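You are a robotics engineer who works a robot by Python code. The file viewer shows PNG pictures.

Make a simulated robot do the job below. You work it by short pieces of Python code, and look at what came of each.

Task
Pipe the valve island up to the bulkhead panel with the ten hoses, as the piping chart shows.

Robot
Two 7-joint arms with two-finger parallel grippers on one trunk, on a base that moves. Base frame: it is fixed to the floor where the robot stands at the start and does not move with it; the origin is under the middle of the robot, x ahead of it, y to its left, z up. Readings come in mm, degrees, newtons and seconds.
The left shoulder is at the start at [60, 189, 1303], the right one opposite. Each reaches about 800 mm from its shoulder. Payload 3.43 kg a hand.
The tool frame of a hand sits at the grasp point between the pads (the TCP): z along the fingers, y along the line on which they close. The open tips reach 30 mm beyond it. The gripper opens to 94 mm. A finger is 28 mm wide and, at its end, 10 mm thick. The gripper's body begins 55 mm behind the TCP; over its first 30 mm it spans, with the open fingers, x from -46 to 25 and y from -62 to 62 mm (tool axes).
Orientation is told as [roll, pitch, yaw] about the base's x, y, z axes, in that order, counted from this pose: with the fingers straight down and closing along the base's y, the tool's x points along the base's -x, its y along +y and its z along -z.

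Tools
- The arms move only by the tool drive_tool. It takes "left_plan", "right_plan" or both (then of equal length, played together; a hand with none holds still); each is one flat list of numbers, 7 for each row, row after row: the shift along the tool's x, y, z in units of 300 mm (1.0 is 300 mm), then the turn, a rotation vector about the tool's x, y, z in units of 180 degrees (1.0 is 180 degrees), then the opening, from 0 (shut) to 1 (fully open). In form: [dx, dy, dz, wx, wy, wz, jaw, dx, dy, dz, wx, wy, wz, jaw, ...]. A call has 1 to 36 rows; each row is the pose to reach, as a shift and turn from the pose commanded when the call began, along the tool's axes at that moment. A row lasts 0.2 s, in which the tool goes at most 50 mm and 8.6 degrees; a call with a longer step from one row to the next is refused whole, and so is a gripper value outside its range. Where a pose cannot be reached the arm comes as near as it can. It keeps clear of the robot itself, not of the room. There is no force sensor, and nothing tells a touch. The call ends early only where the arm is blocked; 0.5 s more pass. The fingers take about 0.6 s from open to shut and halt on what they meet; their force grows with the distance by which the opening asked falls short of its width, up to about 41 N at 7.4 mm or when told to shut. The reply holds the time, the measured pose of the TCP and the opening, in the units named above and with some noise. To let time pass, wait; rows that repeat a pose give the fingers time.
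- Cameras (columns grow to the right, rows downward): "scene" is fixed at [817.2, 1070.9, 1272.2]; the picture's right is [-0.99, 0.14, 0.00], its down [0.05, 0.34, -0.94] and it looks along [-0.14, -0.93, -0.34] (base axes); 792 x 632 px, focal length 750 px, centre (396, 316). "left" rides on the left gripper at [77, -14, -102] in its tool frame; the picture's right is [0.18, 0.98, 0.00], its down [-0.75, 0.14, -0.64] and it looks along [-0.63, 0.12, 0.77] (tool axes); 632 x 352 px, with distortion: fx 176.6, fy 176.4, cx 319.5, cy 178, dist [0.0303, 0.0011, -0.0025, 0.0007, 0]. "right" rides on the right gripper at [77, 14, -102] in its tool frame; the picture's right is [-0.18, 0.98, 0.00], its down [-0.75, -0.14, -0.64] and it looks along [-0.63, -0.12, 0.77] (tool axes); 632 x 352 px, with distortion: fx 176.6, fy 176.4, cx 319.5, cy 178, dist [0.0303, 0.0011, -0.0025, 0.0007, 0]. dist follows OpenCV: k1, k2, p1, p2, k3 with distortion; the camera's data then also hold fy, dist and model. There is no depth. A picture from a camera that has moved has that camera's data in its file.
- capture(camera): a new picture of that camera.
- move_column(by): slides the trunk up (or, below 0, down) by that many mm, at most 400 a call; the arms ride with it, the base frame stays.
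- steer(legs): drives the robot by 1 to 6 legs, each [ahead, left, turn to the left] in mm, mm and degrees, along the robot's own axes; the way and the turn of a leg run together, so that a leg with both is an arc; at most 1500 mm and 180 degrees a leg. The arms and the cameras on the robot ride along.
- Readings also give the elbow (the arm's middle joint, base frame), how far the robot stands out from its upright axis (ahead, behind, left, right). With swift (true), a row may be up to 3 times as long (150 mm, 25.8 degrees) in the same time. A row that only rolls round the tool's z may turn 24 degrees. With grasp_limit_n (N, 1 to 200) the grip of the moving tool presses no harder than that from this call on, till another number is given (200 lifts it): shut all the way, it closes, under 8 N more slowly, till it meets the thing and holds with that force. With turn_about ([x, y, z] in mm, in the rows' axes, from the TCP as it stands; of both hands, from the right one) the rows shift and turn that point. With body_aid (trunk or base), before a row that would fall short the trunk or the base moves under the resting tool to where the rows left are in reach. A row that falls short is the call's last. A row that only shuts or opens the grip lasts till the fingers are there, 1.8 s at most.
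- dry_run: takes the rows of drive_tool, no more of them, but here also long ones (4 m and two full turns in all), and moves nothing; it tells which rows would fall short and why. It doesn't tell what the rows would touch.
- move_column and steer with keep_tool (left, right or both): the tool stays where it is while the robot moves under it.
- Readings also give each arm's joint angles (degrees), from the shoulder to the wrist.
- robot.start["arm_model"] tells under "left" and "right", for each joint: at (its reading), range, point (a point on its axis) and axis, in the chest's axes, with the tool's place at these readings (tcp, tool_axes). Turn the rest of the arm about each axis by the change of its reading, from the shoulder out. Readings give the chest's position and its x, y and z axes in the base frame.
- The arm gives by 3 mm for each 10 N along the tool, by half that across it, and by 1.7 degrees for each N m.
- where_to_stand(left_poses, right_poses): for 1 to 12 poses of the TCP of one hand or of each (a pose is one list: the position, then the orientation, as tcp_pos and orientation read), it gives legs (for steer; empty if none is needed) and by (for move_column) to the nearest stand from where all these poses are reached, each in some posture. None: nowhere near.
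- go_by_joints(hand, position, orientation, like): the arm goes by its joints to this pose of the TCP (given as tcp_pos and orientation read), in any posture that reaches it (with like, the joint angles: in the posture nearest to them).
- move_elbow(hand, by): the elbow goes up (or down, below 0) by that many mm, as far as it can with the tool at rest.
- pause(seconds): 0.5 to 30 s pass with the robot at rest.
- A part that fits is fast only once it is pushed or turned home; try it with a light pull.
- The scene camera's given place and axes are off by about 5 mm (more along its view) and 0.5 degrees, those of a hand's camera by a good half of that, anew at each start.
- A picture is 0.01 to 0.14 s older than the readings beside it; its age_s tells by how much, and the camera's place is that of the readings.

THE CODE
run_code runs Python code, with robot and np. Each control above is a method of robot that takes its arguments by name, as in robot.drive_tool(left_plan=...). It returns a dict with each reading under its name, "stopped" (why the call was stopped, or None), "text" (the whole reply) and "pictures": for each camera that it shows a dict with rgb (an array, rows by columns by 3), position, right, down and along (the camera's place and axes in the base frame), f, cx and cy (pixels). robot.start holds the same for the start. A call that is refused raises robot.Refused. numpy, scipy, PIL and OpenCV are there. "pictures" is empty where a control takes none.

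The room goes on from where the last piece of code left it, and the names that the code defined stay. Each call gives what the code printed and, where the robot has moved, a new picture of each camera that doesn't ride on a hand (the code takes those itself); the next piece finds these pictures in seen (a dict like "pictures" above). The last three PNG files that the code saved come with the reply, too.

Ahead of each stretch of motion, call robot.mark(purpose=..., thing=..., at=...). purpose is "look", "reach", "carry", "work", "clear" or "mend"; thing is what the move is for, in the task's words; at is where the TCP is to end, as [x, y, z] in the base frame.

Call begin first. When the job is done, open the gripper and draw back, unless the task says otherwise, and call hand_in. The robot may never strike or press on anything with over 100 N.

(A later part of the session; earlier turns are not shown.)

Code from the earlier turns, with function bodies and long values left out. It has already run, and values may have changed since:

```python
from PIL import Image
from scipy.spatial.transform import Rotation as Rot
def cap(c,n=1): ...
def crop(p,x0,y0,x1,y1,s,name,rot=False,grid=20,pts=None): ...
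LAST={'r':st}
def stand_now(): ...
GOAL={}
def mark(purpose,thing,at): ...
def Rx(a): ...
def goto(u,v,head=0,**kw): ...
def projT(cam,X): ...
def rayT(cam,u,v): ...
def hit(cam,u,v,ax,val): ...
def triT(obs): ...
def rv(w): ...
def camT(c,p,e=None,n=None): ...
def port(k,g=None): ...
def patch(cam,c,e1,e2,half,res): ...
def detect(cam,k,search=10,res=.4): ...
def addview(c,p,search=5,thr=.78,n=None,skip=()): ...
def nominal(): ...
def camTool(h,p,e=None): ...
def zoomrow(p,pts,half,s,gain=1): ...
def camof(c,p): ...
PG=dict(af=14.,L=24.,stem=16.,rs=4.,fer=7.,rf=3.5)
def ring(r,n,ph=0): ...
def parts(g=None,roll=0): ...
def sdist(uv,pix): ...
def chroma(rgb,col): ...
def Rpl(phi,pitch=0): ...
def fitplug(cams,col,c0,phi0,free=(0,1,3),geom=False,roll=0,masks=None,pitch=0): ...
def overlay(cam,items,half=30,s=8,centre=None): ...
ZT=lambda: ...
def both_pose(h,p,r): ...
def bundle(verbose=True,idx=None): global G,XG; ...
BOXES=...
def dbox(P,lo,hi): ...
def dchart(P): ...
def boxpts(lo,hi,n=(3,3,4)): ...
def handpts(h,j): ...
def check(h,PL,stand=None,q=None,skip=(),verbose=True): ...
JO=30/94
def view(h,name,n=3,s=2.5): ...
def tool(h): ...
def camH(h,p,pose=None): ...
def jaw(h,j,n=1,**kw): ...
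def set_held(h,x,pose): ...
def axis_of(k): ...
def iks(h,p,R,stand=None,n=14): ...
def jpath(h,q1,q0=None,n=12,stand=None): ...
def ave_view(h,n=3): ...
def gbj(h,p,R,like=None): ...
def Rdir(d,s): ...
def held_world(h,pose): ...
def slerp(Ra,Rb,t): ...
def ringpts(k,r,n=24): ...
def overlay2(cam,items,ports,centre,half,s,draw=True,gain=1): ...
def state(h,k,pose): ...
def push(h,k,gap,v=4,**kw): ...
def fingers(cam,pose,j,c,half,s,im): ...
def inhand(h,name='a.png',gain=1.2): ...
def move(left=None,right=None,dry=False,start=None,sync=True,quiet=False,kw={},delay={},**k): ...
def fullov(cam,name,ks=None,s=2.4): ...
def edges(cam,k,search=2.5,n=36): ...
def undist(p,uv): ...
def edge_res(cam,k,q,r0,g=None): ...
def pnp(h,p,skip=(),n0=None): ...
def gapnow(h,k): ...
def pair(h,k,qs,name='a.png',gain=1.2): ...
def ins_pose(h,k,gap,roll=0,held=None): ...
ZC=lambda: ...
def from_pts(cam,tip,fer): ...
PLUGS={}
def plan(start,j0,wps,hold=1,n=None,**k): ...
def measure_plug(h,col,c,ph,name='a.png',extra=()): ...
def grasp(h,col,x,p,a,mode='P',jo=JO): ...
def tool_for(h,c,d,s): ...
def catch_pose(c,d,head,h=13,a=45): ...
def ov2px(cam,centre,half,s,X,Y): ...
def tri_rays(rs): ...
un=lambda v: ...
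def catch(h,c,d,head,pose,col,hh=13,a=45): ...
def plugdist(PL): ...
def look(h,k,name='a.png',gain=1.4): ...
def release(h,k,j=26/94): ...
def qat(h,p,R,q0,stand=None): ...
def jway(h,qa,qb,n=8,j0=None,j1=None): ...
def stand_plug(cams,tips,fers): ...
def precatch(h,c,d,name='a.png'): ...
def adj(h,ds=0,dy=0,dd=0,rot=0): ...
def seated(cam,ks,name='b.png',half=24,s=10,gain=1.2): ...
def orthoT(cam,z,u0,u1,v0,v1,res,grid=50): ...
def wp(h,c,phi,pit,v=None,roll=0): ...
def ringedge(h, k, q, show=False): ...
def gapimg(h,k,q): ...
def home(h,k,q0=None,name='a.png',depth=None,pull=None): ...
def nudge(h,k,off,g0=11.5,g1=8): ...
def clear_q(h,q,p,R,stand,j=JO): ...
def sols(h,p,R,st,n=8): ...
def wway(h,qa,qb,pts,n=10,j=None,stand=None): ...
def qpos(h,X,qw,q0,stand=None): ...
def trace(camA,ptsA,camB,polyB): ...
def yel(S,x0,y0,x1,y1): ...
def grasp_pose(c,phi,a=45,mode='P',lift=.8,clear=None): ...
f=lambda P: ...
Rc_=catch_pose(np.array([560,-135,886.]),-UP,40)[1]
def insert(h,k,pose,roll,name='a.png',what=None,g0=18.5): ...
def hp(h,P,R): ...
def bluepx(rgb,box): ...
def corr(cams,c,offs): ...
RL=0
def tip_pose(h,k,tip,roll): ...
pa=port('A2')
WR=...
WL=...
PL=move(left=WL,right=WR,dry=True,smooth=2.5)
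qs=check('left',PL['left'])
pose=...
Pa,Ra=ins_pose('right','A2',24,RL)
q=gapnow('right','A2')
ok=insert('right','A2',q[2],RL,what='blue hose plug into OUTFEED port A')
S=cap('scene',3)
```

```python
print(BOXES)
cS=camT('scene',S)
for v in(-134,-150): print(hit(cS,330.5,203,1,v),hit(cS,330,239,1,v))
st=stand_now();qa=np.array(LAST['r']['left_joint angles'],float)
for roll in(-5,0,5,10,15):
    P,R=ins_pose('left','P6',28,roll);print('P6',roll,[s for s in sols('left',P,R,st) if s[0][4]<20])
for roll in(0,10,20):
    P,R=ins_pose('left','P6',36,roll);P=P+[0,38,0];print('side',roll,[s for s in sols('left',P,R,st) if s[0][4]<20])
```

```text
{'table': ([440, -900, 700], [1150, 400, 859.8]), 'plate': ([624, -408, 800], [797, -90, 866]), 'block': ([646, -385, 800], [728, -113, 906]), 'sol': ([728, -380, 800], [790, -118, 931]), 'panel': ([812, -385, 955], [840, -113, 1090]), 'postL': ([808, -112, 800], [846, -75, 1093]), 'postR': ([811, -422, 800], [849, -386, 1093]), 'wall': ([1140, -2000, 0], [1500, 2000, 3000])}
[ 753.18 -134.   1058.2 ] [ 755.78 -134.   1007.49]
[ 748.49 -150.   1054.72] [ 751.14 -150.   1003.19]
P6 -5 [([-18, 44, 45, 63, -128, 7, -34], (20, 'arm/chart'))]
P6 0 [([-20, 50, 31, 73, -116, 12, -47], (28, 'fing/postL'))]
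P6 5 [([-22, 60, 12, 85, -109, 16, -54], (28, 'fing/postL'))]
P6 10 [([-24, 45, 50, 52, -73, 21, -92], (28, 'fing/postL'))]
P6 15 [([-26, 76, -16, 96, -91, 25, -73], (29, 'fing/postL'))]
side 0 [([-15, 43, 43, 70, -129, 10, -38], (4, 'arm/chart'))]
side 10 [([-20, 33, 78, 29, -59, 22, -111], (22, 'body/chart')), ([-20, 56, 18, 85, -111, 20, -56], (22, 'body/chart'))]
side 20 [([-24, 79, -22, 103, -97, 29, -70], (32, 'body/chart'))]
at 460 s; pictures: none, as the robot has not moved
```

```python
RR=5
Pr,Rr=GOAL['right'];Pr=Pr+axis_of('A2')*3
pk=np.array([612,-475,1250.]);qpk,Rpk=qpos('right',pk,[0,-18,0],[16,-9,34,127])
zr=Rr[:,2]
WR=[(Pr-zr*38,Rr,26/94,25),((610,-218,980),Rr,26/94),((530,-255,985),slerp(Rr,Rc_,.5),30/94),((512,-330,1020),slerp(Rr,Rc_,.6),40/94),((525,-410,1140),slerp(slerp(Rr,Rc_,.6),Rpk,.5),45/94),(pk,Rpk,45/94)]
Pf,Rf=ins_pose('left','P6',28,RR);cf=held_world('left',(Pf,Rf))[0];print(cf,axis_of('P6'))
ph0=np.degrees(np.arctan2(axis_of('P6')[1],axis_of('P6')[0]))
def lw(c,ph,pit,roll,v=None):
    d=Rpl(ph,pit);s=Rot.from_rotvec(d[:,0]*np.radians(roll)).apply(d[:,2]);P,R=tool_for('left',c,d[:,0],s);return (P,R,0.) if v is None else (P,R,0.,v)
P2,R2,_=lw((748,-120,1150),-3,3,12);q2=qat('left',P2,R2,[-20,30,10,100,-95,20,-70]);print(q2)
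ww=wway('left',qa,q2,[GOAL['left'][0],(722,-170,1270),P2],n=6,j=0.)
WL=ww+[lw((757,-107,1070),ph0,0,14),lw((762,-105,998),ph0,0,14,30),lw((768,-122,989),ph0,0,10,15),(Pf,Rf,0.,12)]
for w in WL: print(hp('left',w[0],w[1]))
PL=move(left=WL,right=WR,dry=True,smooth=2,sync=False,delay={'left':7})
qs=check('left',PL['left']);print(np.round(qs[::2]).astype(int));qs=check('right',PL['right']);print(np.round(qs[::4]).astype(int))
print([round(np.linalg.norm(a[0]-b[0])) for a,b in zip(PL['left'],PL['right'])])
```

```text
[ 771.37 -144.39  988.93] [1.   0.01 0.  ]
[-22.64  35.6    7.81 103.99 -85.88  20.82 -84.15]
(array([ 740., -206., 1267.]), -33, 15, 'roll', 0)
(array([ 742., -181., 1250.]), -26, 12, 'roll', -1)
(array([ 744., -165., 1225.]), -20, 8, 'roll', -3)
(array([ 745., -150., 1199.]), -14, 5, 'roll', -5)
(array([ 747., -135., 1174.]), -9, 3, 'roll', -8)
(array([ 748., -120., 1150.]), -3, 3, 'roll', -12)
(array([ 757., -107., 1070.]), 0, 0, 'roll', -14)
(array([ 762., -105.,  998.]), 0, 0, 'roll', -14)
(array([ 768., -122.,  989.]), 0, 0, 'roll', -10)
(array([ 771., -144.,  989.]), 0, 0, 'roll', -5)
23 rows: right hand would fall short: row 9, 10, 11, 12 (row 9: the arm would meet the robot's body; short by 34.0 mm and 2.0 degrees; another posture of the arm reaches the last pose; with body_aid the robot looks for a place from which the rows are in reach)
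left ik worst 0.3 end q [-22  45  45  59 -84  16 -80] near: [(('body', 'chart'), 25, 16)]
[[ -18   22    5  109  -73  -19 -122]
 [ -18   22    5  109  -73  -19 -122]
 [ -18   22    5  109  -73  -19 -122]
 [ -18   22    5  109  -73  -19 -122]
 [ -18   22    4  110  -73  -12 -119]
 [ -19   23   10  107  -67    1 -116]
 [ -22   19   32   90  -71   16 -103]
 [ -22   28   39   78  -77   23  -93]
 [ -22   38   44   68  -83   23  -86]
 [ -21   44   46   61  -85   20  -82]
 [ -22   45   45   60  -84   16  -80]
 [ -22   45   45   59  -84   16  -80]]
right ik worst 0.2 end q [ 15  -5  29 129   0 -20   0] near: [(('fing', 'block'), 7, 0), (('fing', 'sol'), 10, 0)]
[[-31  56  44  72  36 -38  -6]
 [-32  36  61  94  19 -56   6]
 [  7  18  67 117 -20 -66 -11]
 [ 16  -4  40 136 -14 -39   2]
 [ 15  -5  29 129   0 -20   0]
 [ 15  -5  29 129   0 -20   0]]
[360, 350, 341, 342, 352, 363, 367, 363, 351, 339, 335, 336, 345, 366, 395, 418, 433, 444, 444, 437, 430, 428, 428]
at 460 s; pictures: scene
```

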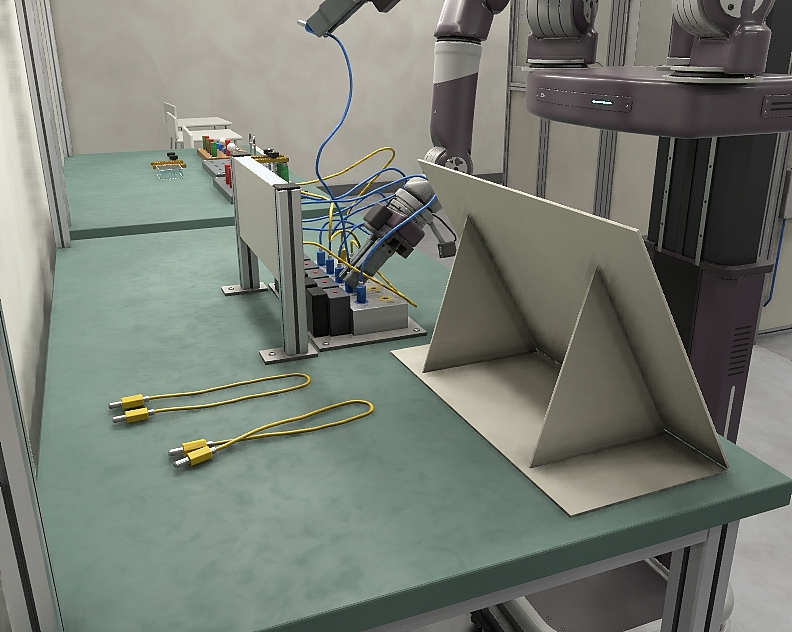

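```python
def out_path(Pr,Rr,first=((610,-218,980),)):
    zr=Rr[:,2]
    return [(Pr-zr*38,Rr,26/94,25)]+[(f,Rr,26/94) for f in first]+[((532,-255,985),slerp(Rr,Rc_,.6),30/94),((514,-335,1020),Rc_,40/94),((540,-405,1160),Rc_,45/94),(pk,Rpk,45/94)]
WR=out_path(Pr,Rr)
PL=move(left=WL,right=WR,dry=True,smooth=2,sync=False,delay={'left':7})
qs=check('right',PL['right']);print(np.round(qs[::4]).astype(int))
if PL['ok']:
    mark('clear','blue hose plug in OUTFEED port A',Pr-Rr[:,2]*38)
    release('right','A2')
    WR=out_path(*GOAL['right'])
    mark('carry','blue hose plug to panel port 6',Pf)
    r=move(left=WL,right=WR,smooth=2,sync=False,delay={'left':7},start={'left':GOAL['left'],'right':GOAL['right']},hold=2)
    p,cam,pose=look('left','P6');S=cap('scene',3);crop(S,270,130,450,320,5.5,'b.png',grid=10)
    Image.fromarray(p['rgb']).resize((1264,704),Image.BICUBIC).save('c.png')
```

```text
23 rows: every row is in reach
right ik worst 0.3 end q [ 15 -11  38 124   0 -17   0] near: [(('fing', 'block'), 7, 0), (('fing', 'sol'), 10, 0)]
[[-31  56  44  72  36 -38  -6]
 [-32  37  60  93  21 -54   5]
 [ 12  25  66 109 -38 -60 -18]
 [ 32   8  38 129 -73 -43   7]
 [ 24  -4  35 132 -45 -32  17]
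 [ 15 -11  38 124   0 -17   0]]
right released 26.1 None
left t 466.8 rows 24 err [-1.4  -0.39  0.2 ] ang 0.11 w 11.8 q [-22  40  54  52 -74  16 -89]
right t 466.8 rows 24 err [-0.31  1.54  2.81] ang 0.34 w 44.3 q [ 15  -4  24 133   0 -19   0]
pnp ({'P1': 36, 'P6': 33, 'P8': 16}, 0.09, array([-0.15, -0.51, -0.94, -0.  , -0.02,  0.05,  0.  , -0.02]))
{'gap': 29.54, 'tipoff': array([ 0.01, -0.82, -0.8 ]), 'tilt': 0.12}
at 467 s; pictures: scene, a.png, b.png, c.png
```

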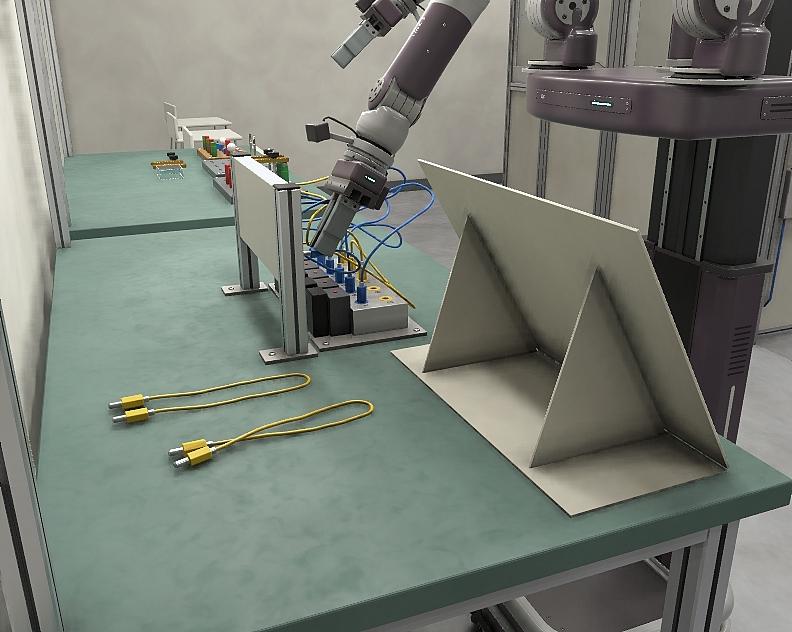

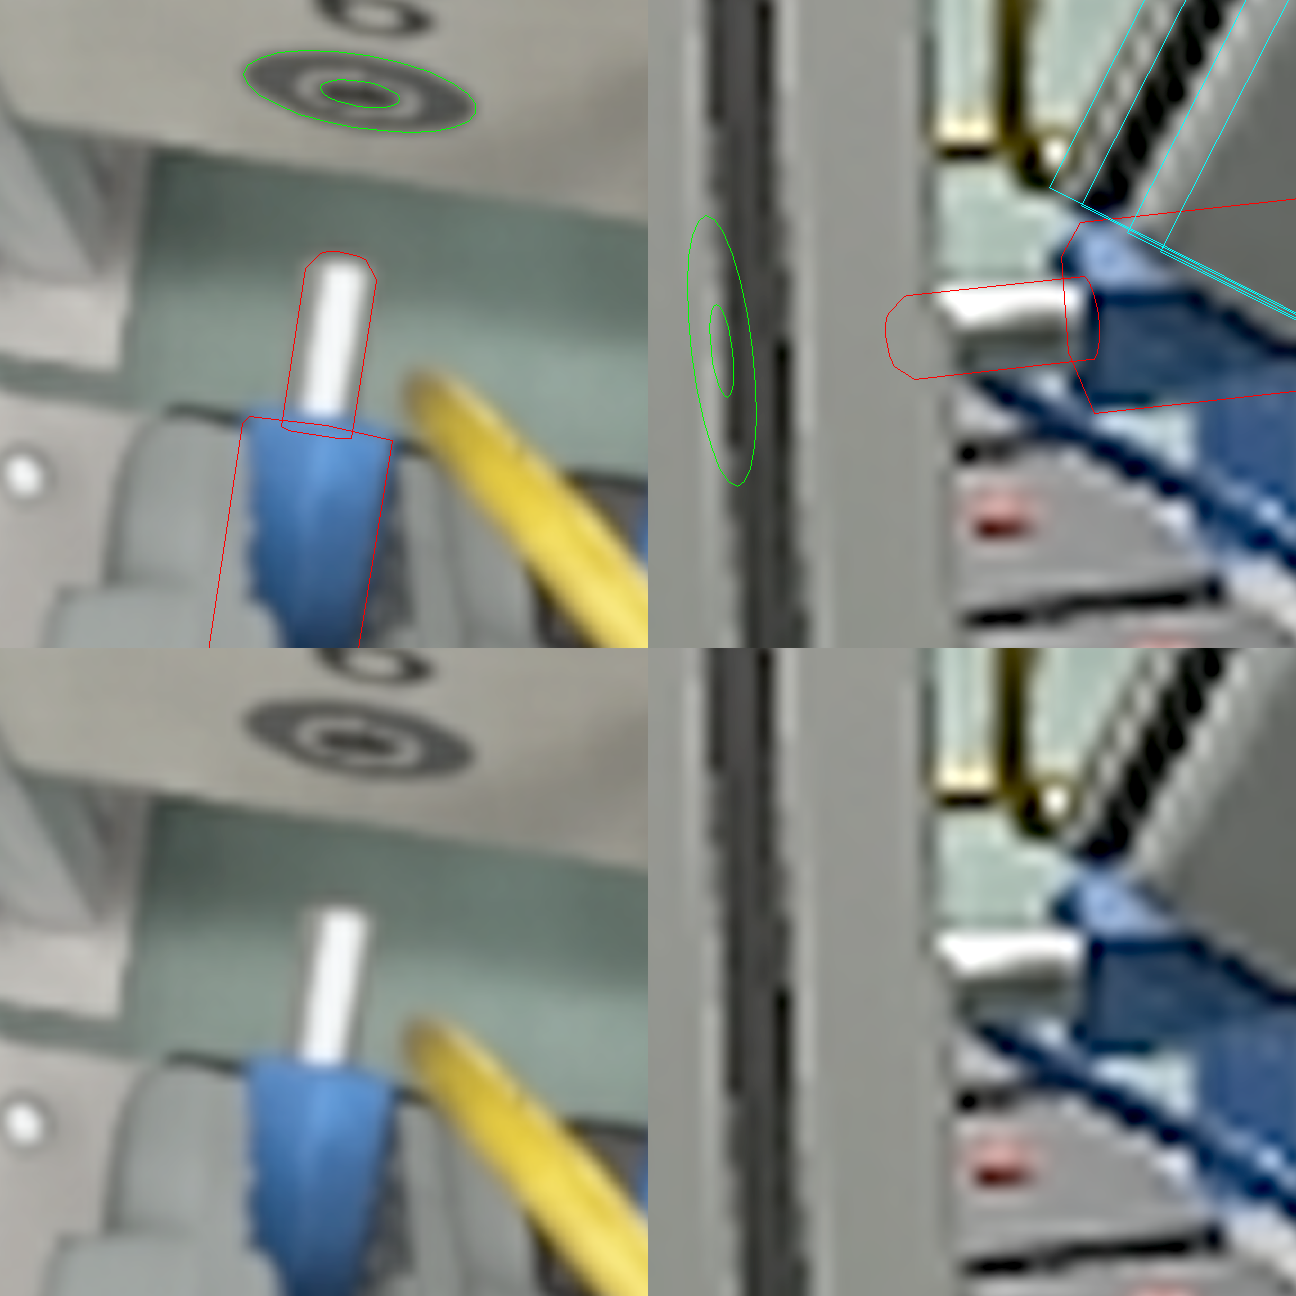

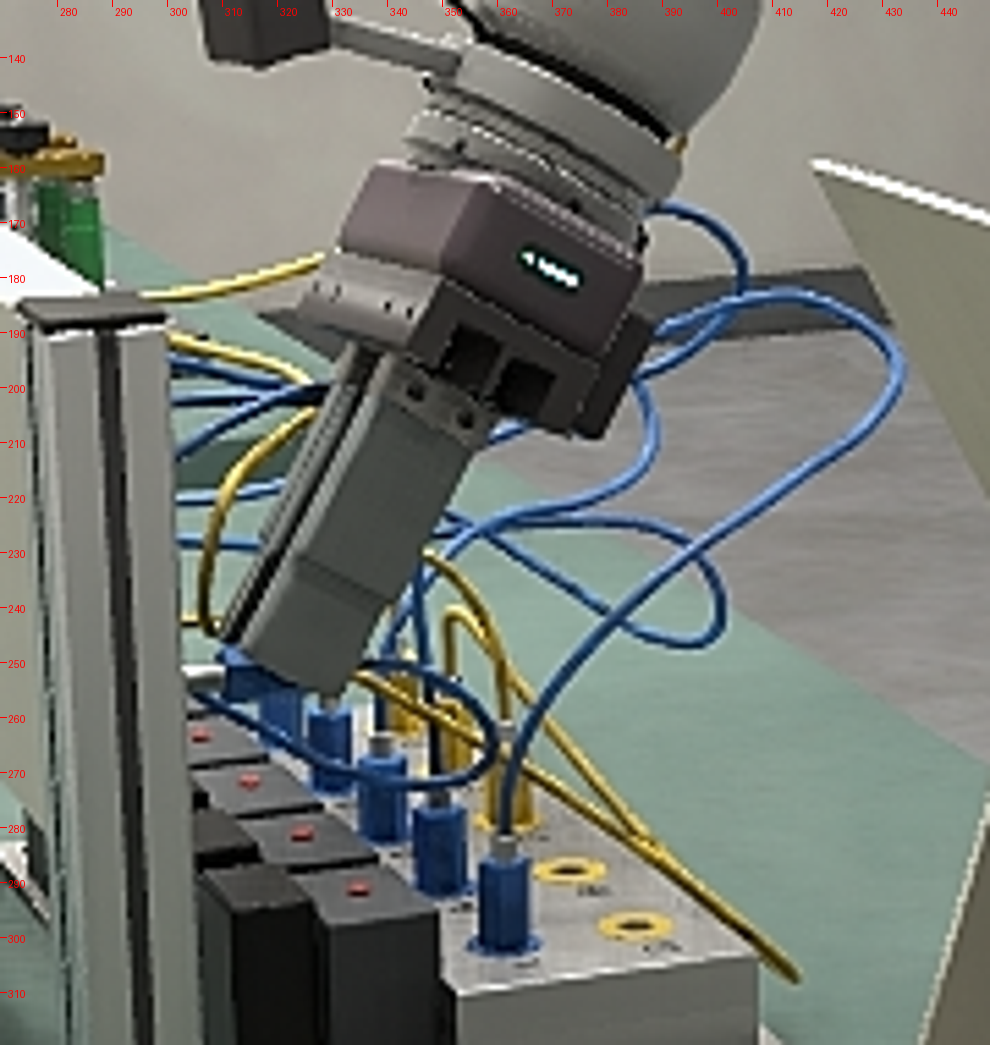

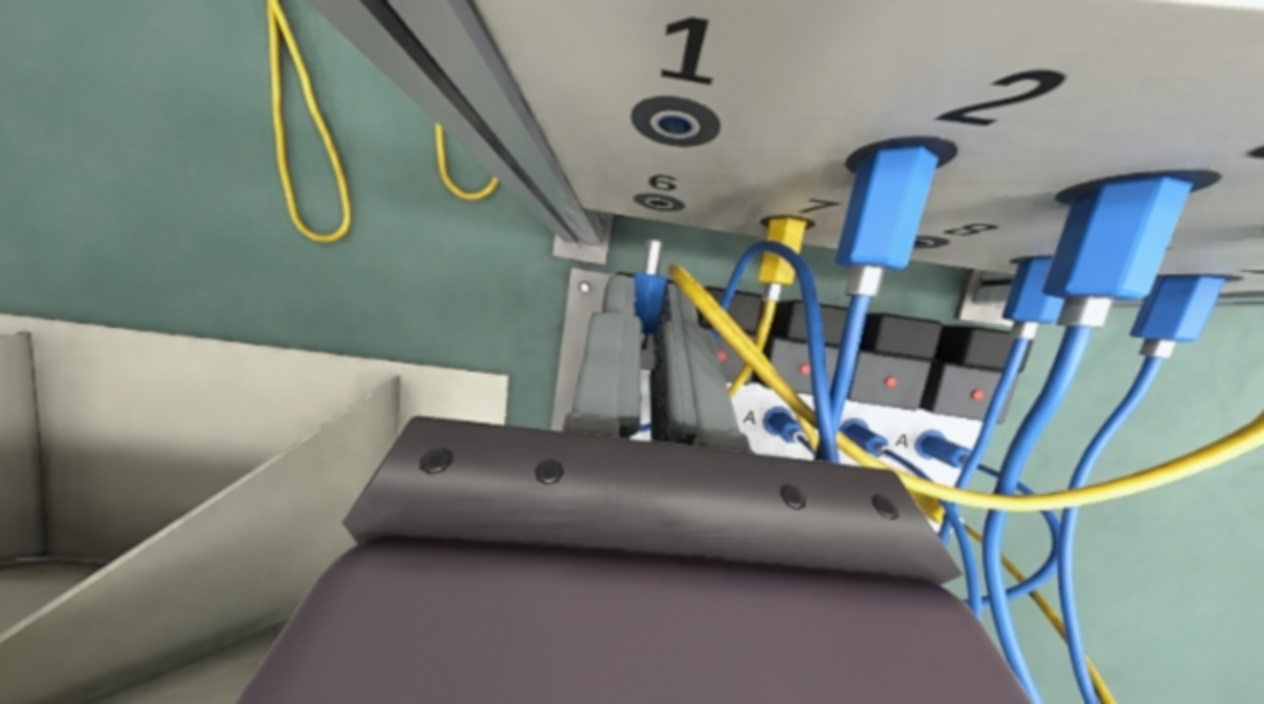

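```python
cS=camT('scene',S)
print(triT([(cS,307,243),(cam,337,134)]),triT([(cS,309,224),(cam,355,152)]))
adj('left',.3,-.25,.2)
def feed(h,k,pose,roll,what,g0=18.5,g1=9):
    mark('work',what,ins_pose(h,k,0,roll)[0]);ax=axis_of(k);b=np.array([0,0,.55]) if k[0]=='P' else np.array([.1,.15,0])
    Pa,Ra=ins_pose(h,k,g0,roll)
    r=move(**{h:[(Pa+b-2*ax,Ra,0,5),(Pa+b,Ra,0,3)]},start={h:pose},smooth=.8,hold=1,quiet=True)
    q=gapnow(h,k);s=state(h,k,q[2]);P,R=GOAL[h];off=s['tipoff']-b;off=off*(.8 if np.linalg.norm(off)>.25 else 0)
    Pn=P-off;r=move(**{h:[(Pn+ax*.8,R,0,1.5),(Pn+ax*(g0-g1),R,0,4)]},start={h:(P,R)},smooth=.6,hold=1,quiet=True)
    q0=gapnow(h,k);return q,q0
q,q0=feed('left','P6',pose,RR,'blue hose plug into panel port 6',g1=7)
pair('left','P6',(q,q0),'a.png');S=cap('scene',3);crop(S,270,170,370,290,9,'b.png',grid=10);crop(q0[0],290,90,450,230,7,'c.png')
```

```text
(array([ 784.6 , -153.75,  999.88]), [0.6, 0.6]) (array([ 774.7 , -165.98, 1023.48]), [1.9, 1.9])
   cmd gap 18.5 {'gap': 17.22, 'tipoff': array([-0.01,  1.52,  1.13]), 'tilt': 0.15} rings 1 0.08 reading 15.98
   cmd gap 7.0 {'gap': 7.24, 'tipoff': array([-0.  ,  0.19,  1.25]), 'tilt': 0.26} rings 1 0.14 reading 6.66
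at 470 s; pictures: scene, a.png, b.png, c.png
```

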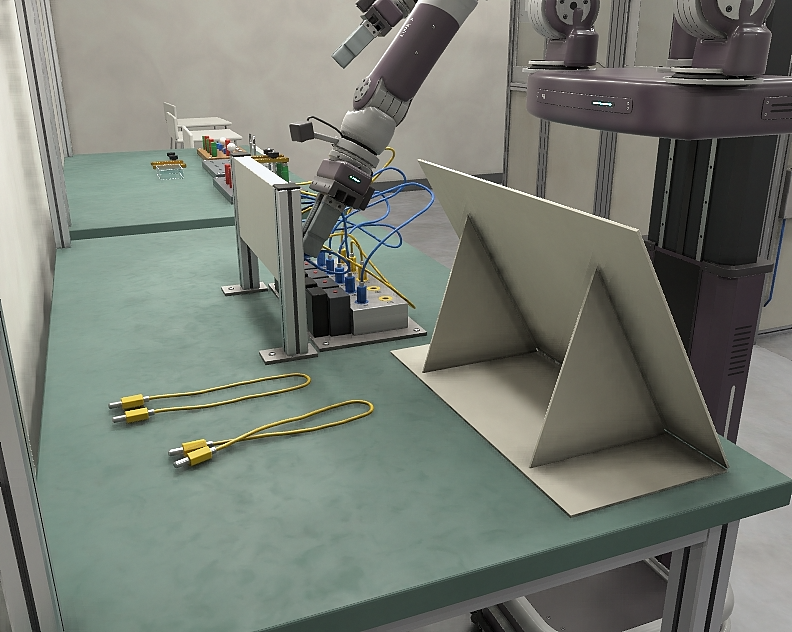

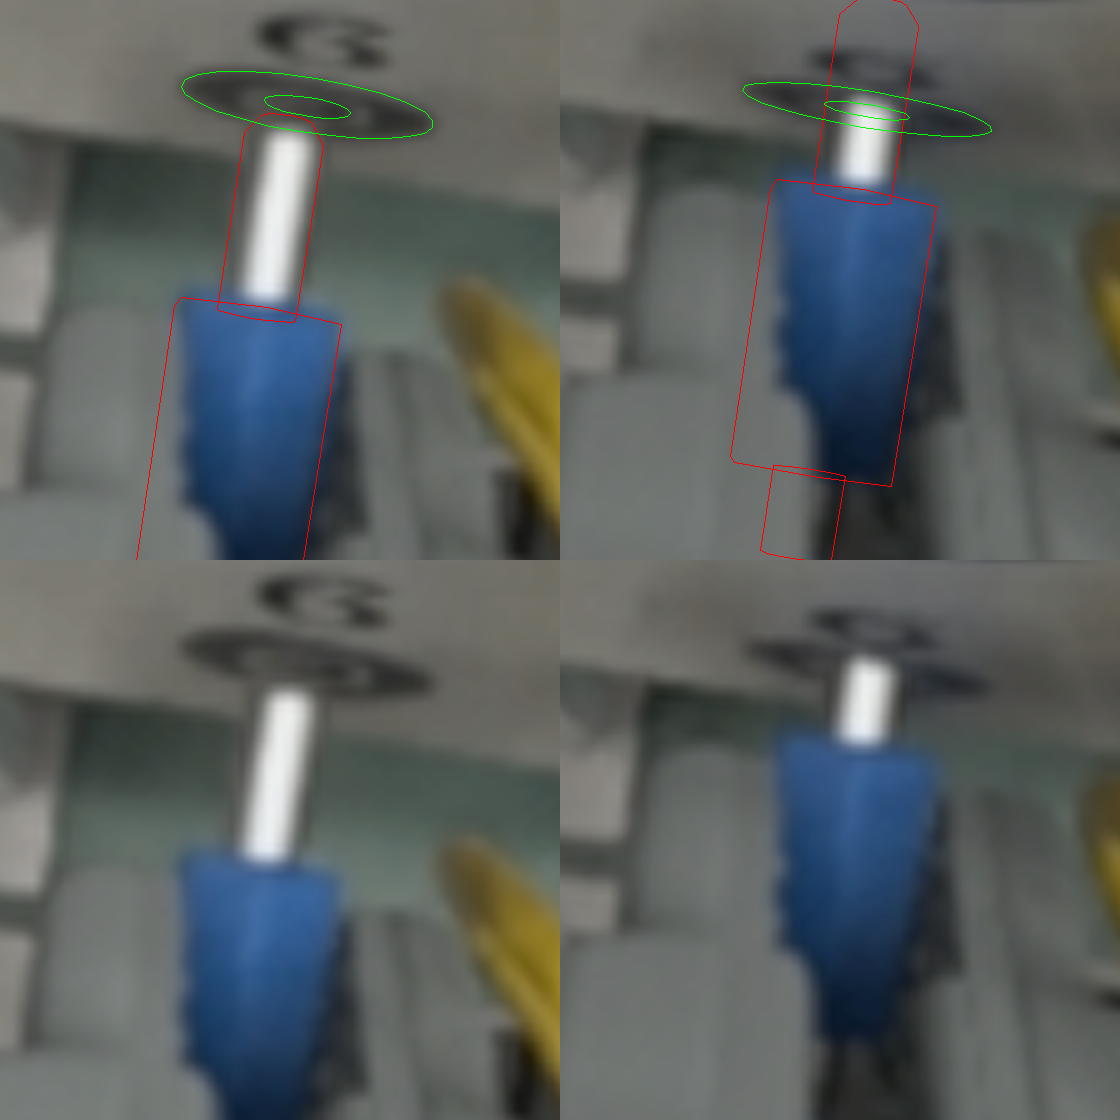

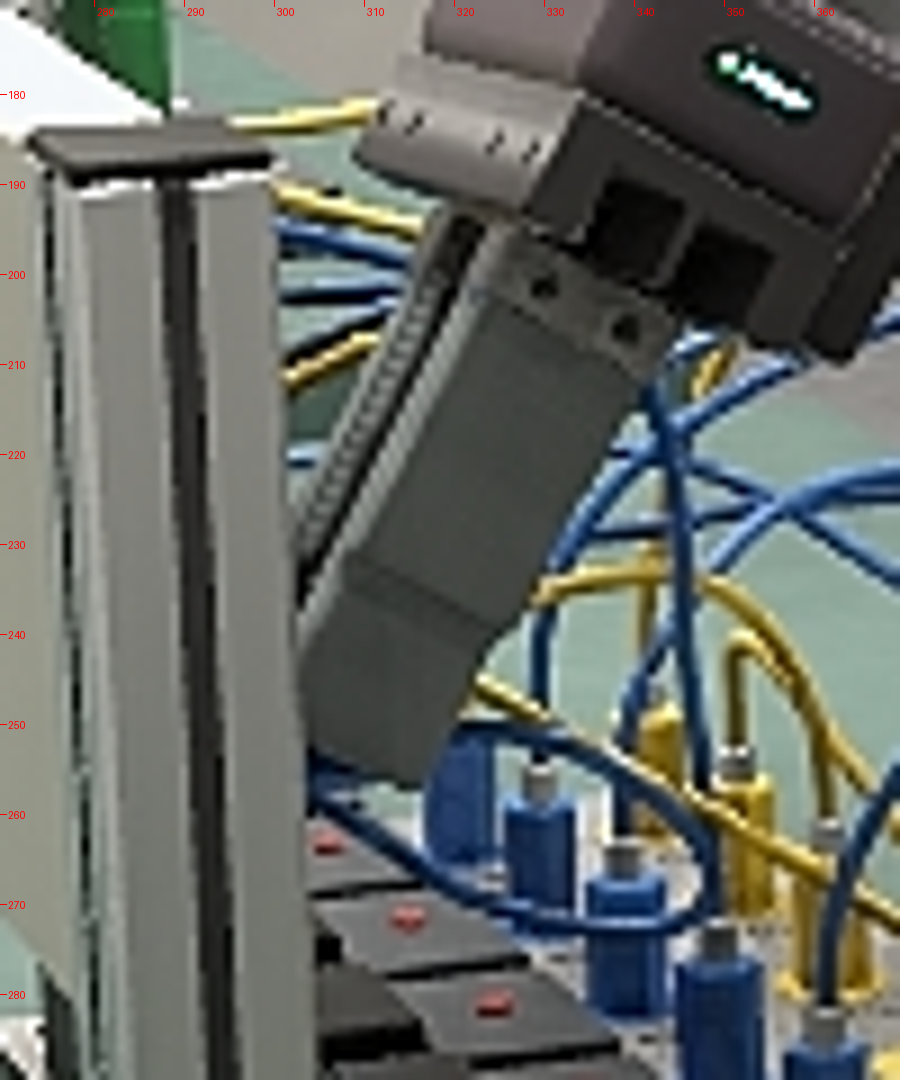

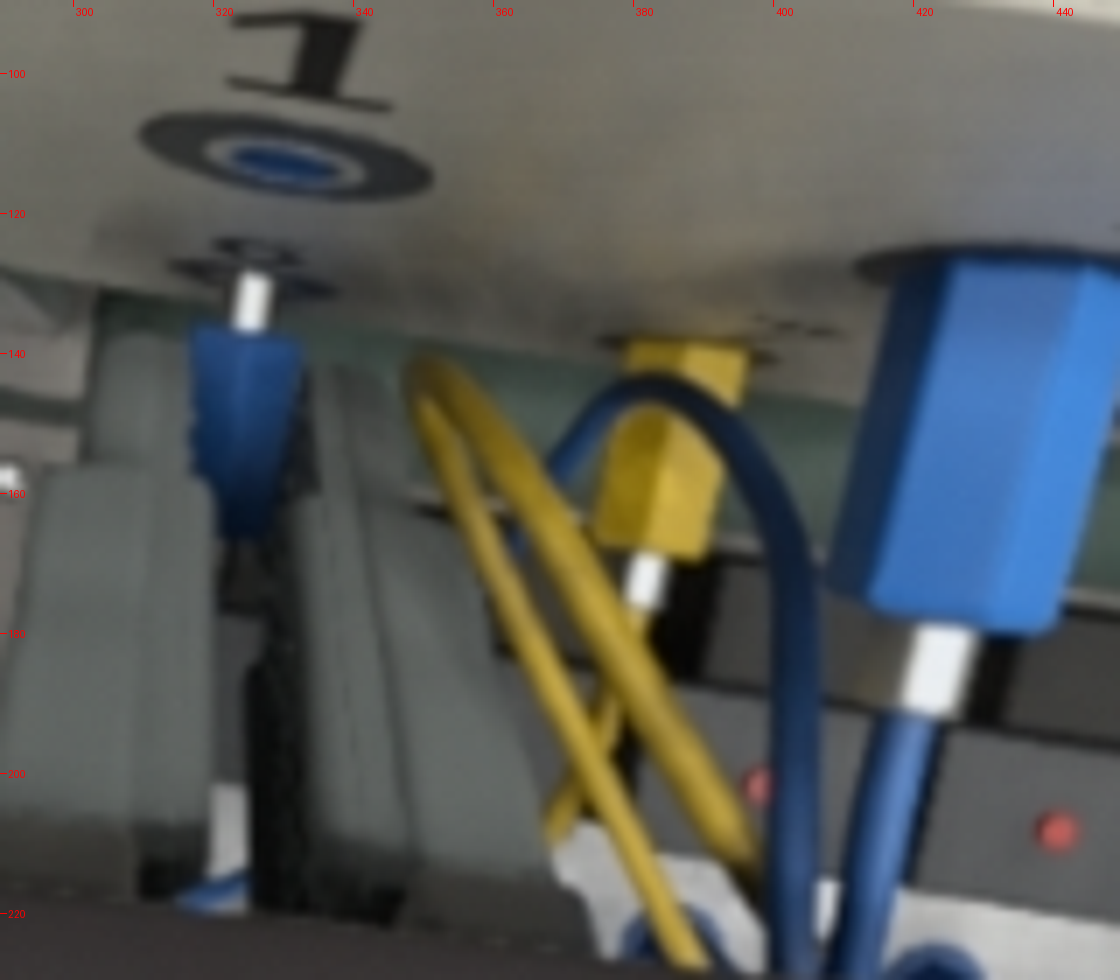

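```python
ok=home('left','P6',q0);print(ok)
```

```text
cmd gap -6.23 {'gap': -0.11, 'tipoff': array([-0.01,  1.29,  0.83]), 'tilt': 0.76} rings 0 0.0 reading -0.11
   cmd gap 1.39 {'gap': 0.19, 'tipoff': array([-0.01,  1.33,  0.1 ]), 'tilt': 0.26} rings 0 0.0 reading 0.19
pulled: moved 0.3 t 472.3 ring edge 
True
at 472 s; pictures: scene, a.png
```

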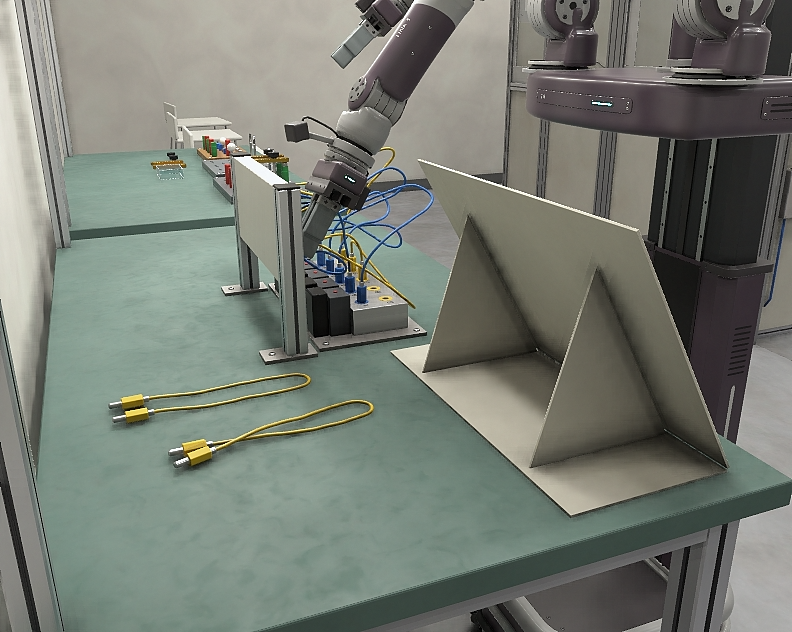

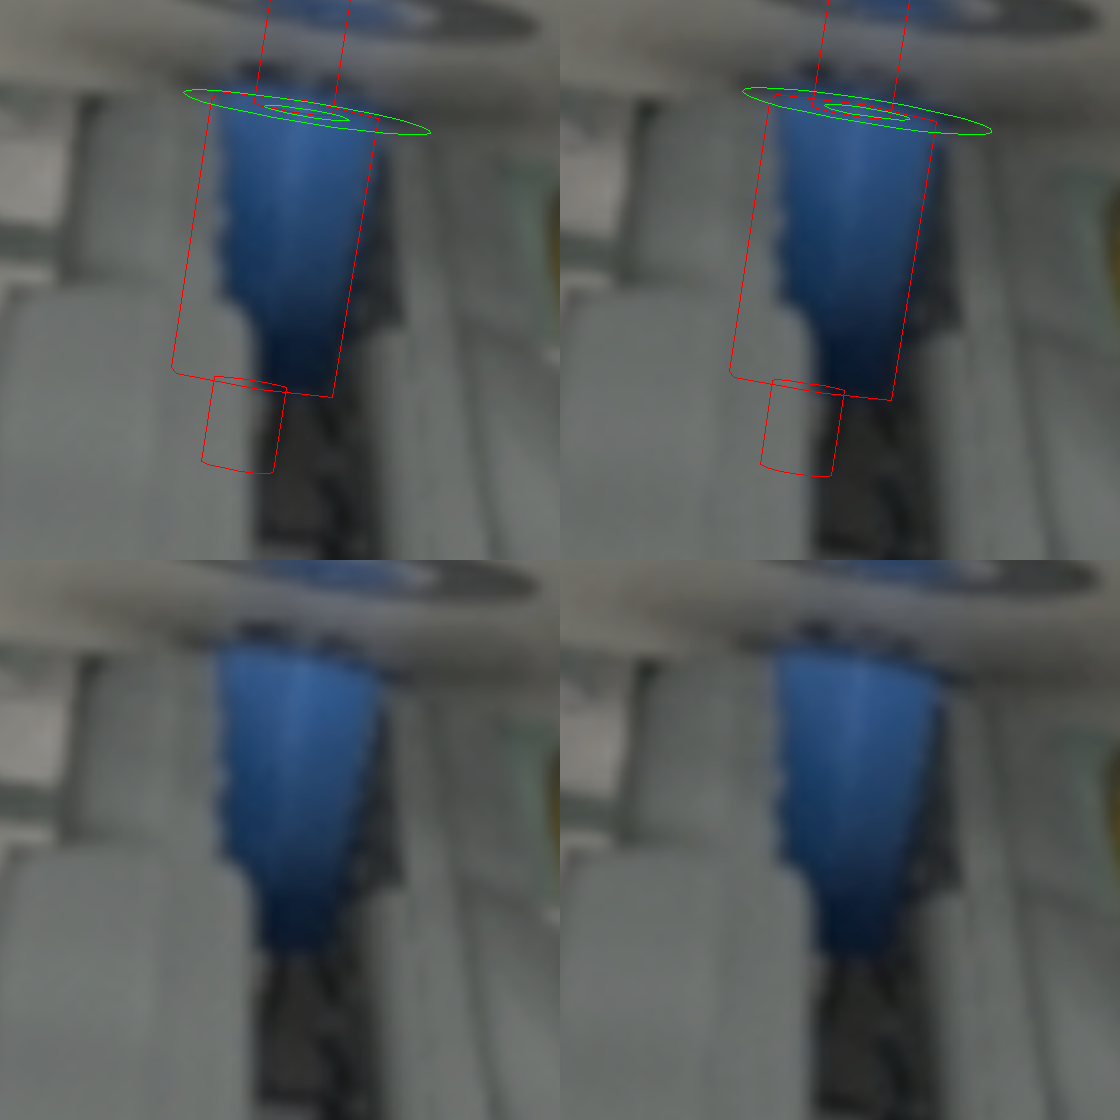

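```python
P,R=GOAL['left']
mark('clear','blue hose plug in panel port 6',P-R[:,2]*55)
release('left','P6')
P,R=GOAL['left']
r=move(left=[(P-R[:,2]*55+[-5,0,0],R,26/94,25)],start={'left':(P,R)},smooth=1.5)
p=ave_view('left');cam,pose,info=pnp('left',p);print(info)
seated(cam,['P6','P7','P2','A2','A3'],'b.png')
Image.fromarray(p['rgb']).resize((1264,704),Image.BICUBIC).save('c.png')
S=cap('scene',4);cS=camT('scene',S);crop(S,90,360,390,490,4.5,'a.png')
```

```text
left released 26.8 None
left t 474.7 rows 5 err [ 2.13  0.12 -0.9 ] ang 0.16 w 26.9 q [-23  35  49  62 -70  17 -94]
({'B1': 18, 'P1': 36, 'P8': 21}, 0.15, array([-0.18, -0.58, -0.26, -0.03, -0.02, -0.02,  0.02, -0.04]))
at 475 s; pictures: scene, c.png, a.png
```

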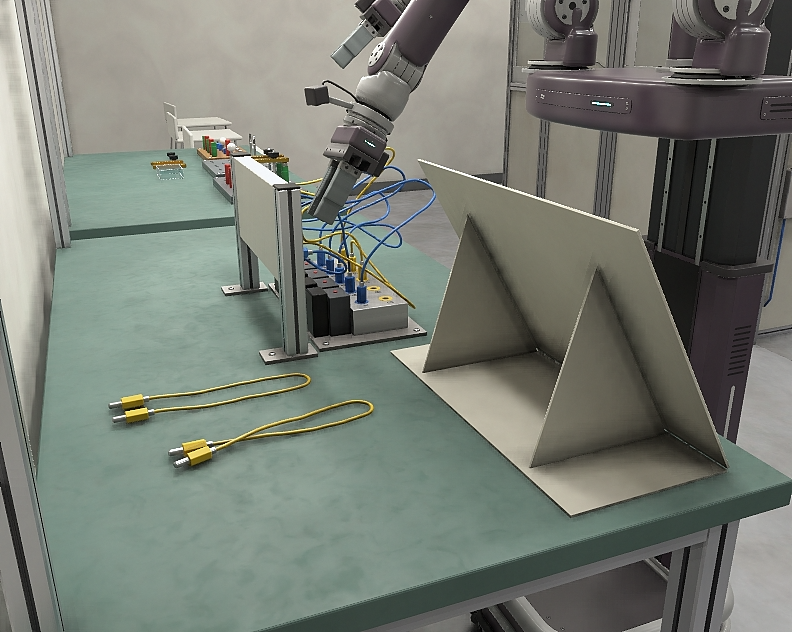

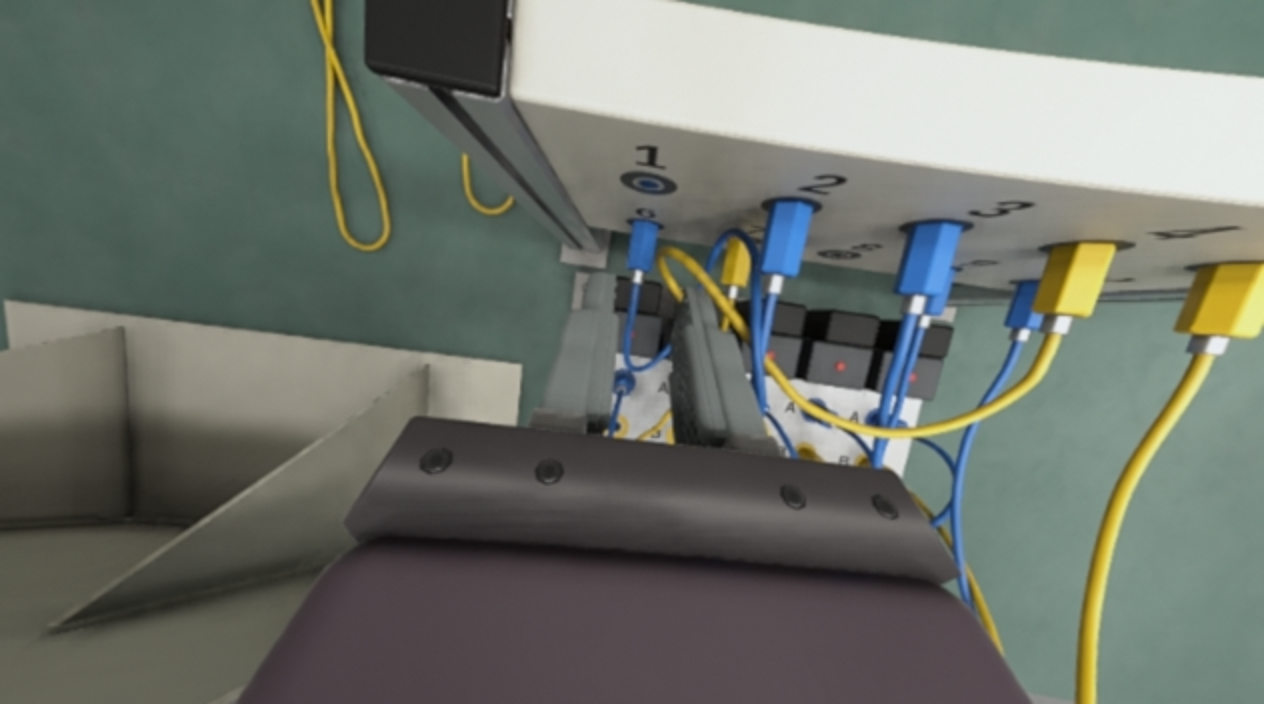

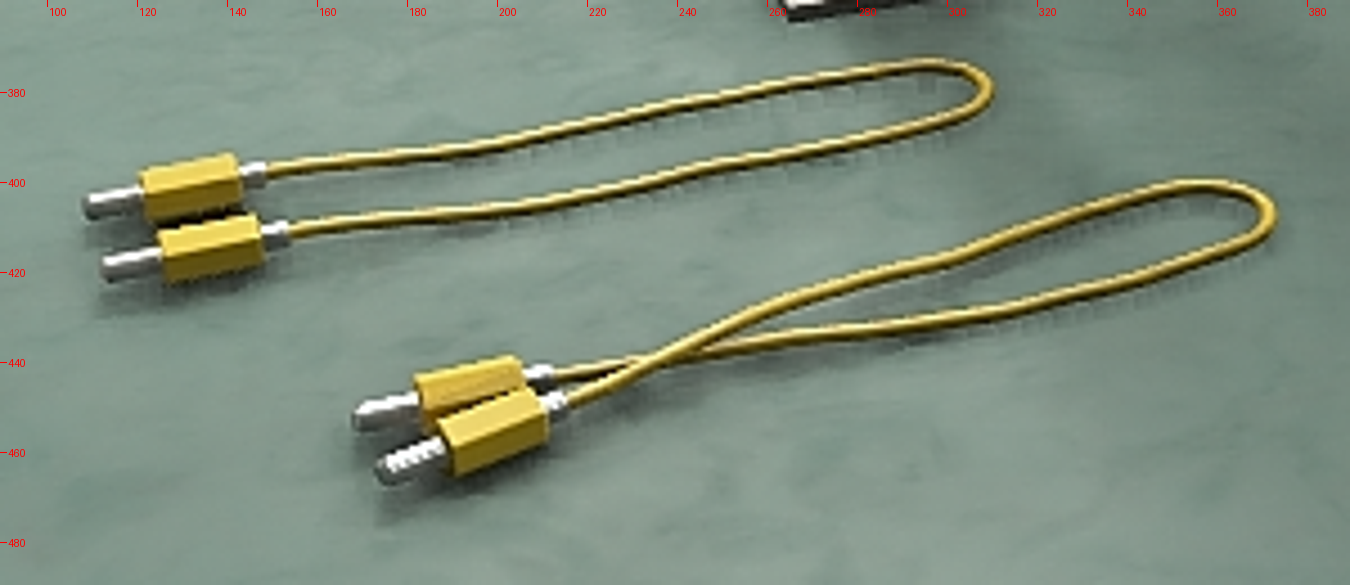

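```python
print({k:v for k,v in PLUGS.items() if k[0]=='Y'})
for nm,t,f in (('Y1a',(108.5,405),(148,397)),('Y1b',(112.5,418.7),(153,410.5)),('Y3a',(168.5,453),(212,442)),('Y3b',(173.5,464.5),(215,448))):
    a=hit(cS,*t,2,ZT()+8);b=hit(cS,*f,2,ZT()+8);d=un(a-b);c=(a+b)/2-d*4.2;ph=np.degrees(np.arctan2(d[1],d[0]));print(nm,c,round(ph,1),np.linalg.norm(a-b).round(1));PLUGS[nm+'_']=(c,ph)
seated(cam,['P6','P7','P2','P3','P4'],'b.png',half=24,s=6)
cB,phB=PLUGS['Y1b_']
for st in ((390,0,0,1325),(390,-40,0,1325),(390,-80,0,1325),(390,-120,0,1325),(390,-190,0,1325)):
  for a in (55,62):
    pg,Rg=grasp_pose(cB,phB,a,'P');print(st,a,[s for s in sols('left',pg,Rg,st) if s[0][4]<20])
```

```text
{'Y5a': (array([ 807.86, -576.89,  867.55]), np.float64(159.8142585564438)), 'Y5b': (array([ 791.48, -609.46,  867.55]), np.float64(158.72521428192286)), 'Y4a': (array([ 912.35, -510.45,  867.55]), 58.25917242345836), 'Y4b': (array([ 947.45, -520.96,  867.55]), 60.8769229463722), 'Y1a': (array([1043.  ,   -9.  ,  867.55]), -1.0), 'Y1b': (array([1040.  ,   28.  ,  867.55]), 2.0), 'Y2a': (array([802.8 ,  83.18, 867.55]), np.float64(-105.56795150806954)), 'Y2b': (array([766.26,  93.7 , 867.55]), np.float64(-105.65376461092464)), 'Y3a': (array([1031.18,  162.28,  867.55]), np.float64(-75.46415783907591)), 'Y3b': (array([986.68, 155.58, 867.55]), np.float64(-72.24847849266008))}
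Y1a [1043.18  -12.52  867.55] 5.6 45.1
Y1b [1040.22   25.75  867.55] 4.6 44.6
Y3a [988.09 125.81 867.55] 7.6 45.9
Y3b [986.59 144.33 867.55] 21.4 47.4
(390, 0, 0, 1325) 55 [([-21, 93, 2, 53, -91, 14, -68], (53, 'arm/postL'))]
(390, 0, 0, 1325) 62 [([-20, 101, -12, 54, -43, 16, -116], (56, 'arm/chart'))]
(390, -40, 0, 1325) 55 [([-16, 87, 11, 52, -107, 12, -56], (51, 'arm/postL'))]
(390, -40, 0, 1325) 62 [([-15, 98, -12, 60, -53, 12, -110], (64, 'arm/postL'))]
(390, -80, 0, 1325) 55 [([-12, 82, 20, 49, -120, 11, -47], (50, 'arm/postL'))]
(390, -80, 0, 1325) 62 [([-11, 96, -11, 64, -62, 8, -104], (63, 'arm/postL'))]
(390, -120, 0, 1325) 55 [([-7, 78, 29, 44, -130, 8, -40], (49, 'arm/postL')), ([-7, 75, 56, 5, -37, 11, -135], (46, 'arm/postL'))]
(390, -120, 0, 1325) 62 [([-6, 95, -12, 67, -73, 5, -98], (62, 'arm/postL'))]
(390, -190, 0, 1325) 55 [([2, 74, 42, 31, -145, 3, -33], (43, 'arm/postL')), ([2, 74, 55, 11, -14, 6, -164], (40, 'arm/postL'))]
(390, -190, 0, 1325) 62 [([2, 96, -12, 68, -70, 1, -108], (59, 'arm/postL')), ([2, 78, 31, 35, -9, 8, -169], (54, 'arm/postL'))]
at 475 s; pictures: b.png
```

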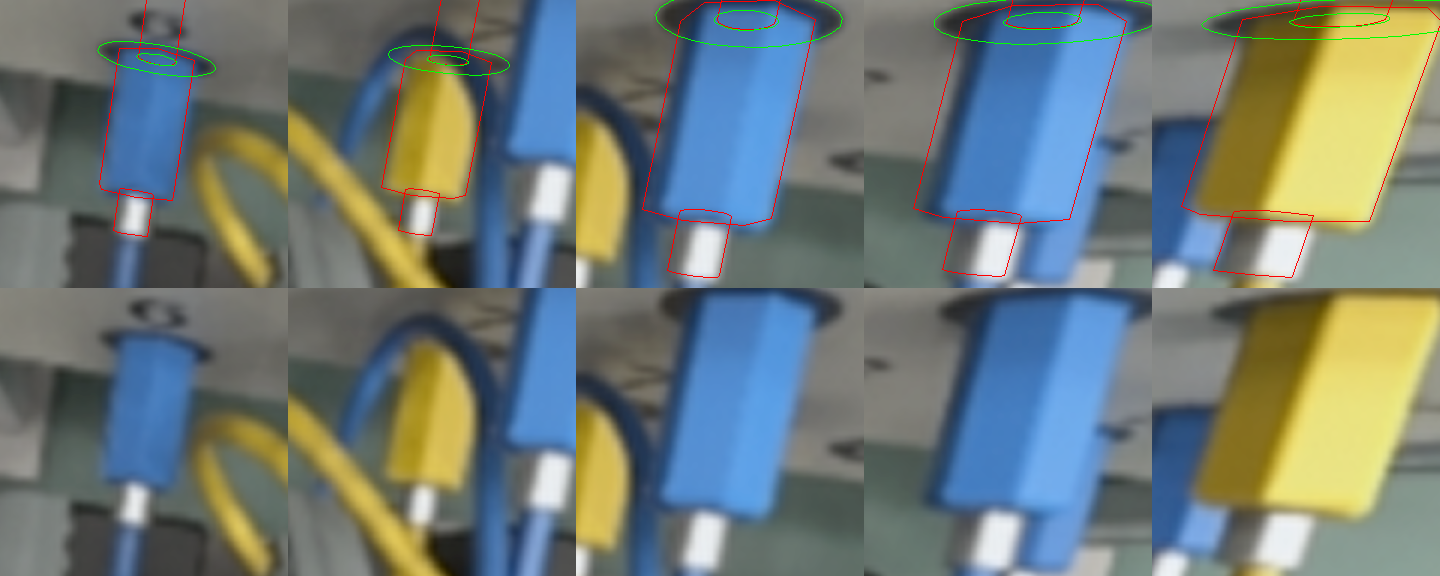

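```python
AL=55;pg,Rg=grasp_pose(cB,phB,AL,'P');print(pg)
P,R=GOAL['left']
W=[(P+[-12,5,50],R,JO),((760,-140,1215),Rg,JO)]
PL=move(left=W,dry=True,start={'left':(P,R)});qs=check('left',PL['left'])
st=(388,0,0,1325.4);d=np.array([st[0]-stand_now()[0],st[1]-stand_now()[1],0])
# hand and arm on the drive
for f in np.linspace(0,1,7):
    s=stand_now();s2=(s[0]+d[0]*f,s[1]+d[1]*f,0,s[3]);print(round(f,2),clear_q('left',qs[-1],np.array(W[-1][0])+d*f,Rg,s2))
wl=[(pg+[0,0,45],Rg,JO)]
PL2=plan((np.array(W[-1][0])+d,Rg),JO,wl);q2=check('left',PL2,stand=st,q=qs[-1]);print(np.round(q2[::2]).astype(int))
```

```text
[1021.89   24.28  892.29]
7 rows: every row is in reach
left ik worst 0.2 end q [ -20   24   27   82  -45   20 -117] near: []
0.0 (100, 'fing/postL')
0.17 (90, 'fing/postL')
0.33 (90, 'fing/postL')
0.5 (93, 'fing/postL')
0.67 (114, 'fing/postL')
0.83 (148, 'fing/postL')
1.0 (142, 'fing/wall')
left ik worst 0.3 end q [-21  73  33  36 -68  15 -92] near: []
[[ -20   25   28   81  -47   19 -114]
 [ -20   31   37   71  -59   16 -101]
 [ -20   43   44   55  -68   15  -92]
 [ -21   62   40   41  -70   15  -90]
 [ -21   73   33   36  -68   15  -92]]
at 475 s; pictures: scene
```

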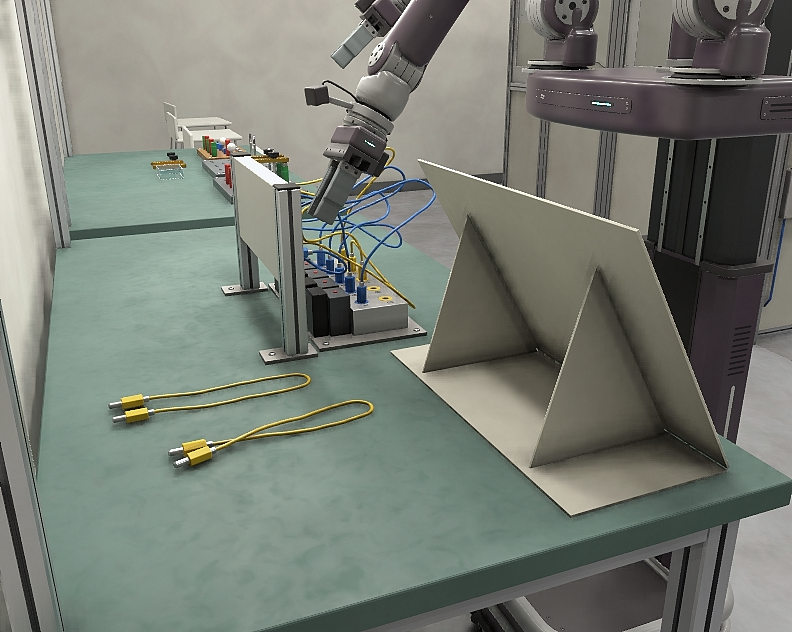

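```python
W=[(P+[-12,5,50],R,JO),((765,-145,1195),Rg,JO)]
mark('clear','blue hose plug in panel port 6',W[-1][0])
r=move(left=W,start={'left':(P,R)})
mark('reach','yellow hose, plug for panel port 1',pg)
r=goto(388,0,0);print(stand_now())
PL=move(left=wl,dry=True);q2=check('left',PL['left'])
if PL['ok']:
    r=move(left=wl,hold=2)
    x,p=measure_plug('left','yellow',cB,phB)
```

```text
left t 476.6 rows 7 err [ 1.99  0.02 -1.31] ang 0.39 w 29.8 q [ -21   26   29   80  -49   19 -112]
t 479.2 stopped None stand [ 396.4    6.7    0.5 1322.3]
  left [ 978.89   49.69 1195.43] z [ 0.58  0.05 -0.82] x [0.81 0.06 0.58] w 29.8 q [ -21   26   29   80  -49   19 -112]
  right [ 823.08 -278.26 1251.87] z [ 0.7  -0.18 -0.69] x [-0.67  0.17 -0.72] w 44.3 q [ 15  -4  24 133   0 -19   0]
(np.float64(396.37118224423506), np.float64(6.694466842651801), 0.5, 1322.3)
9 rows: every row is in reach
left ik worst 0.3 end q [-22  71  36  36 -69  16 -89] near: []
left t 482.0 rows 10 err [ 1.43 -1.43  0.79] ang 0.4 w 29.8 q [-22  71  35  36 -70  16 -89]
plug [1041.51   26.93  867.55    4.11] rms 0.137
at 482 s; pictures: scene, a.png
```

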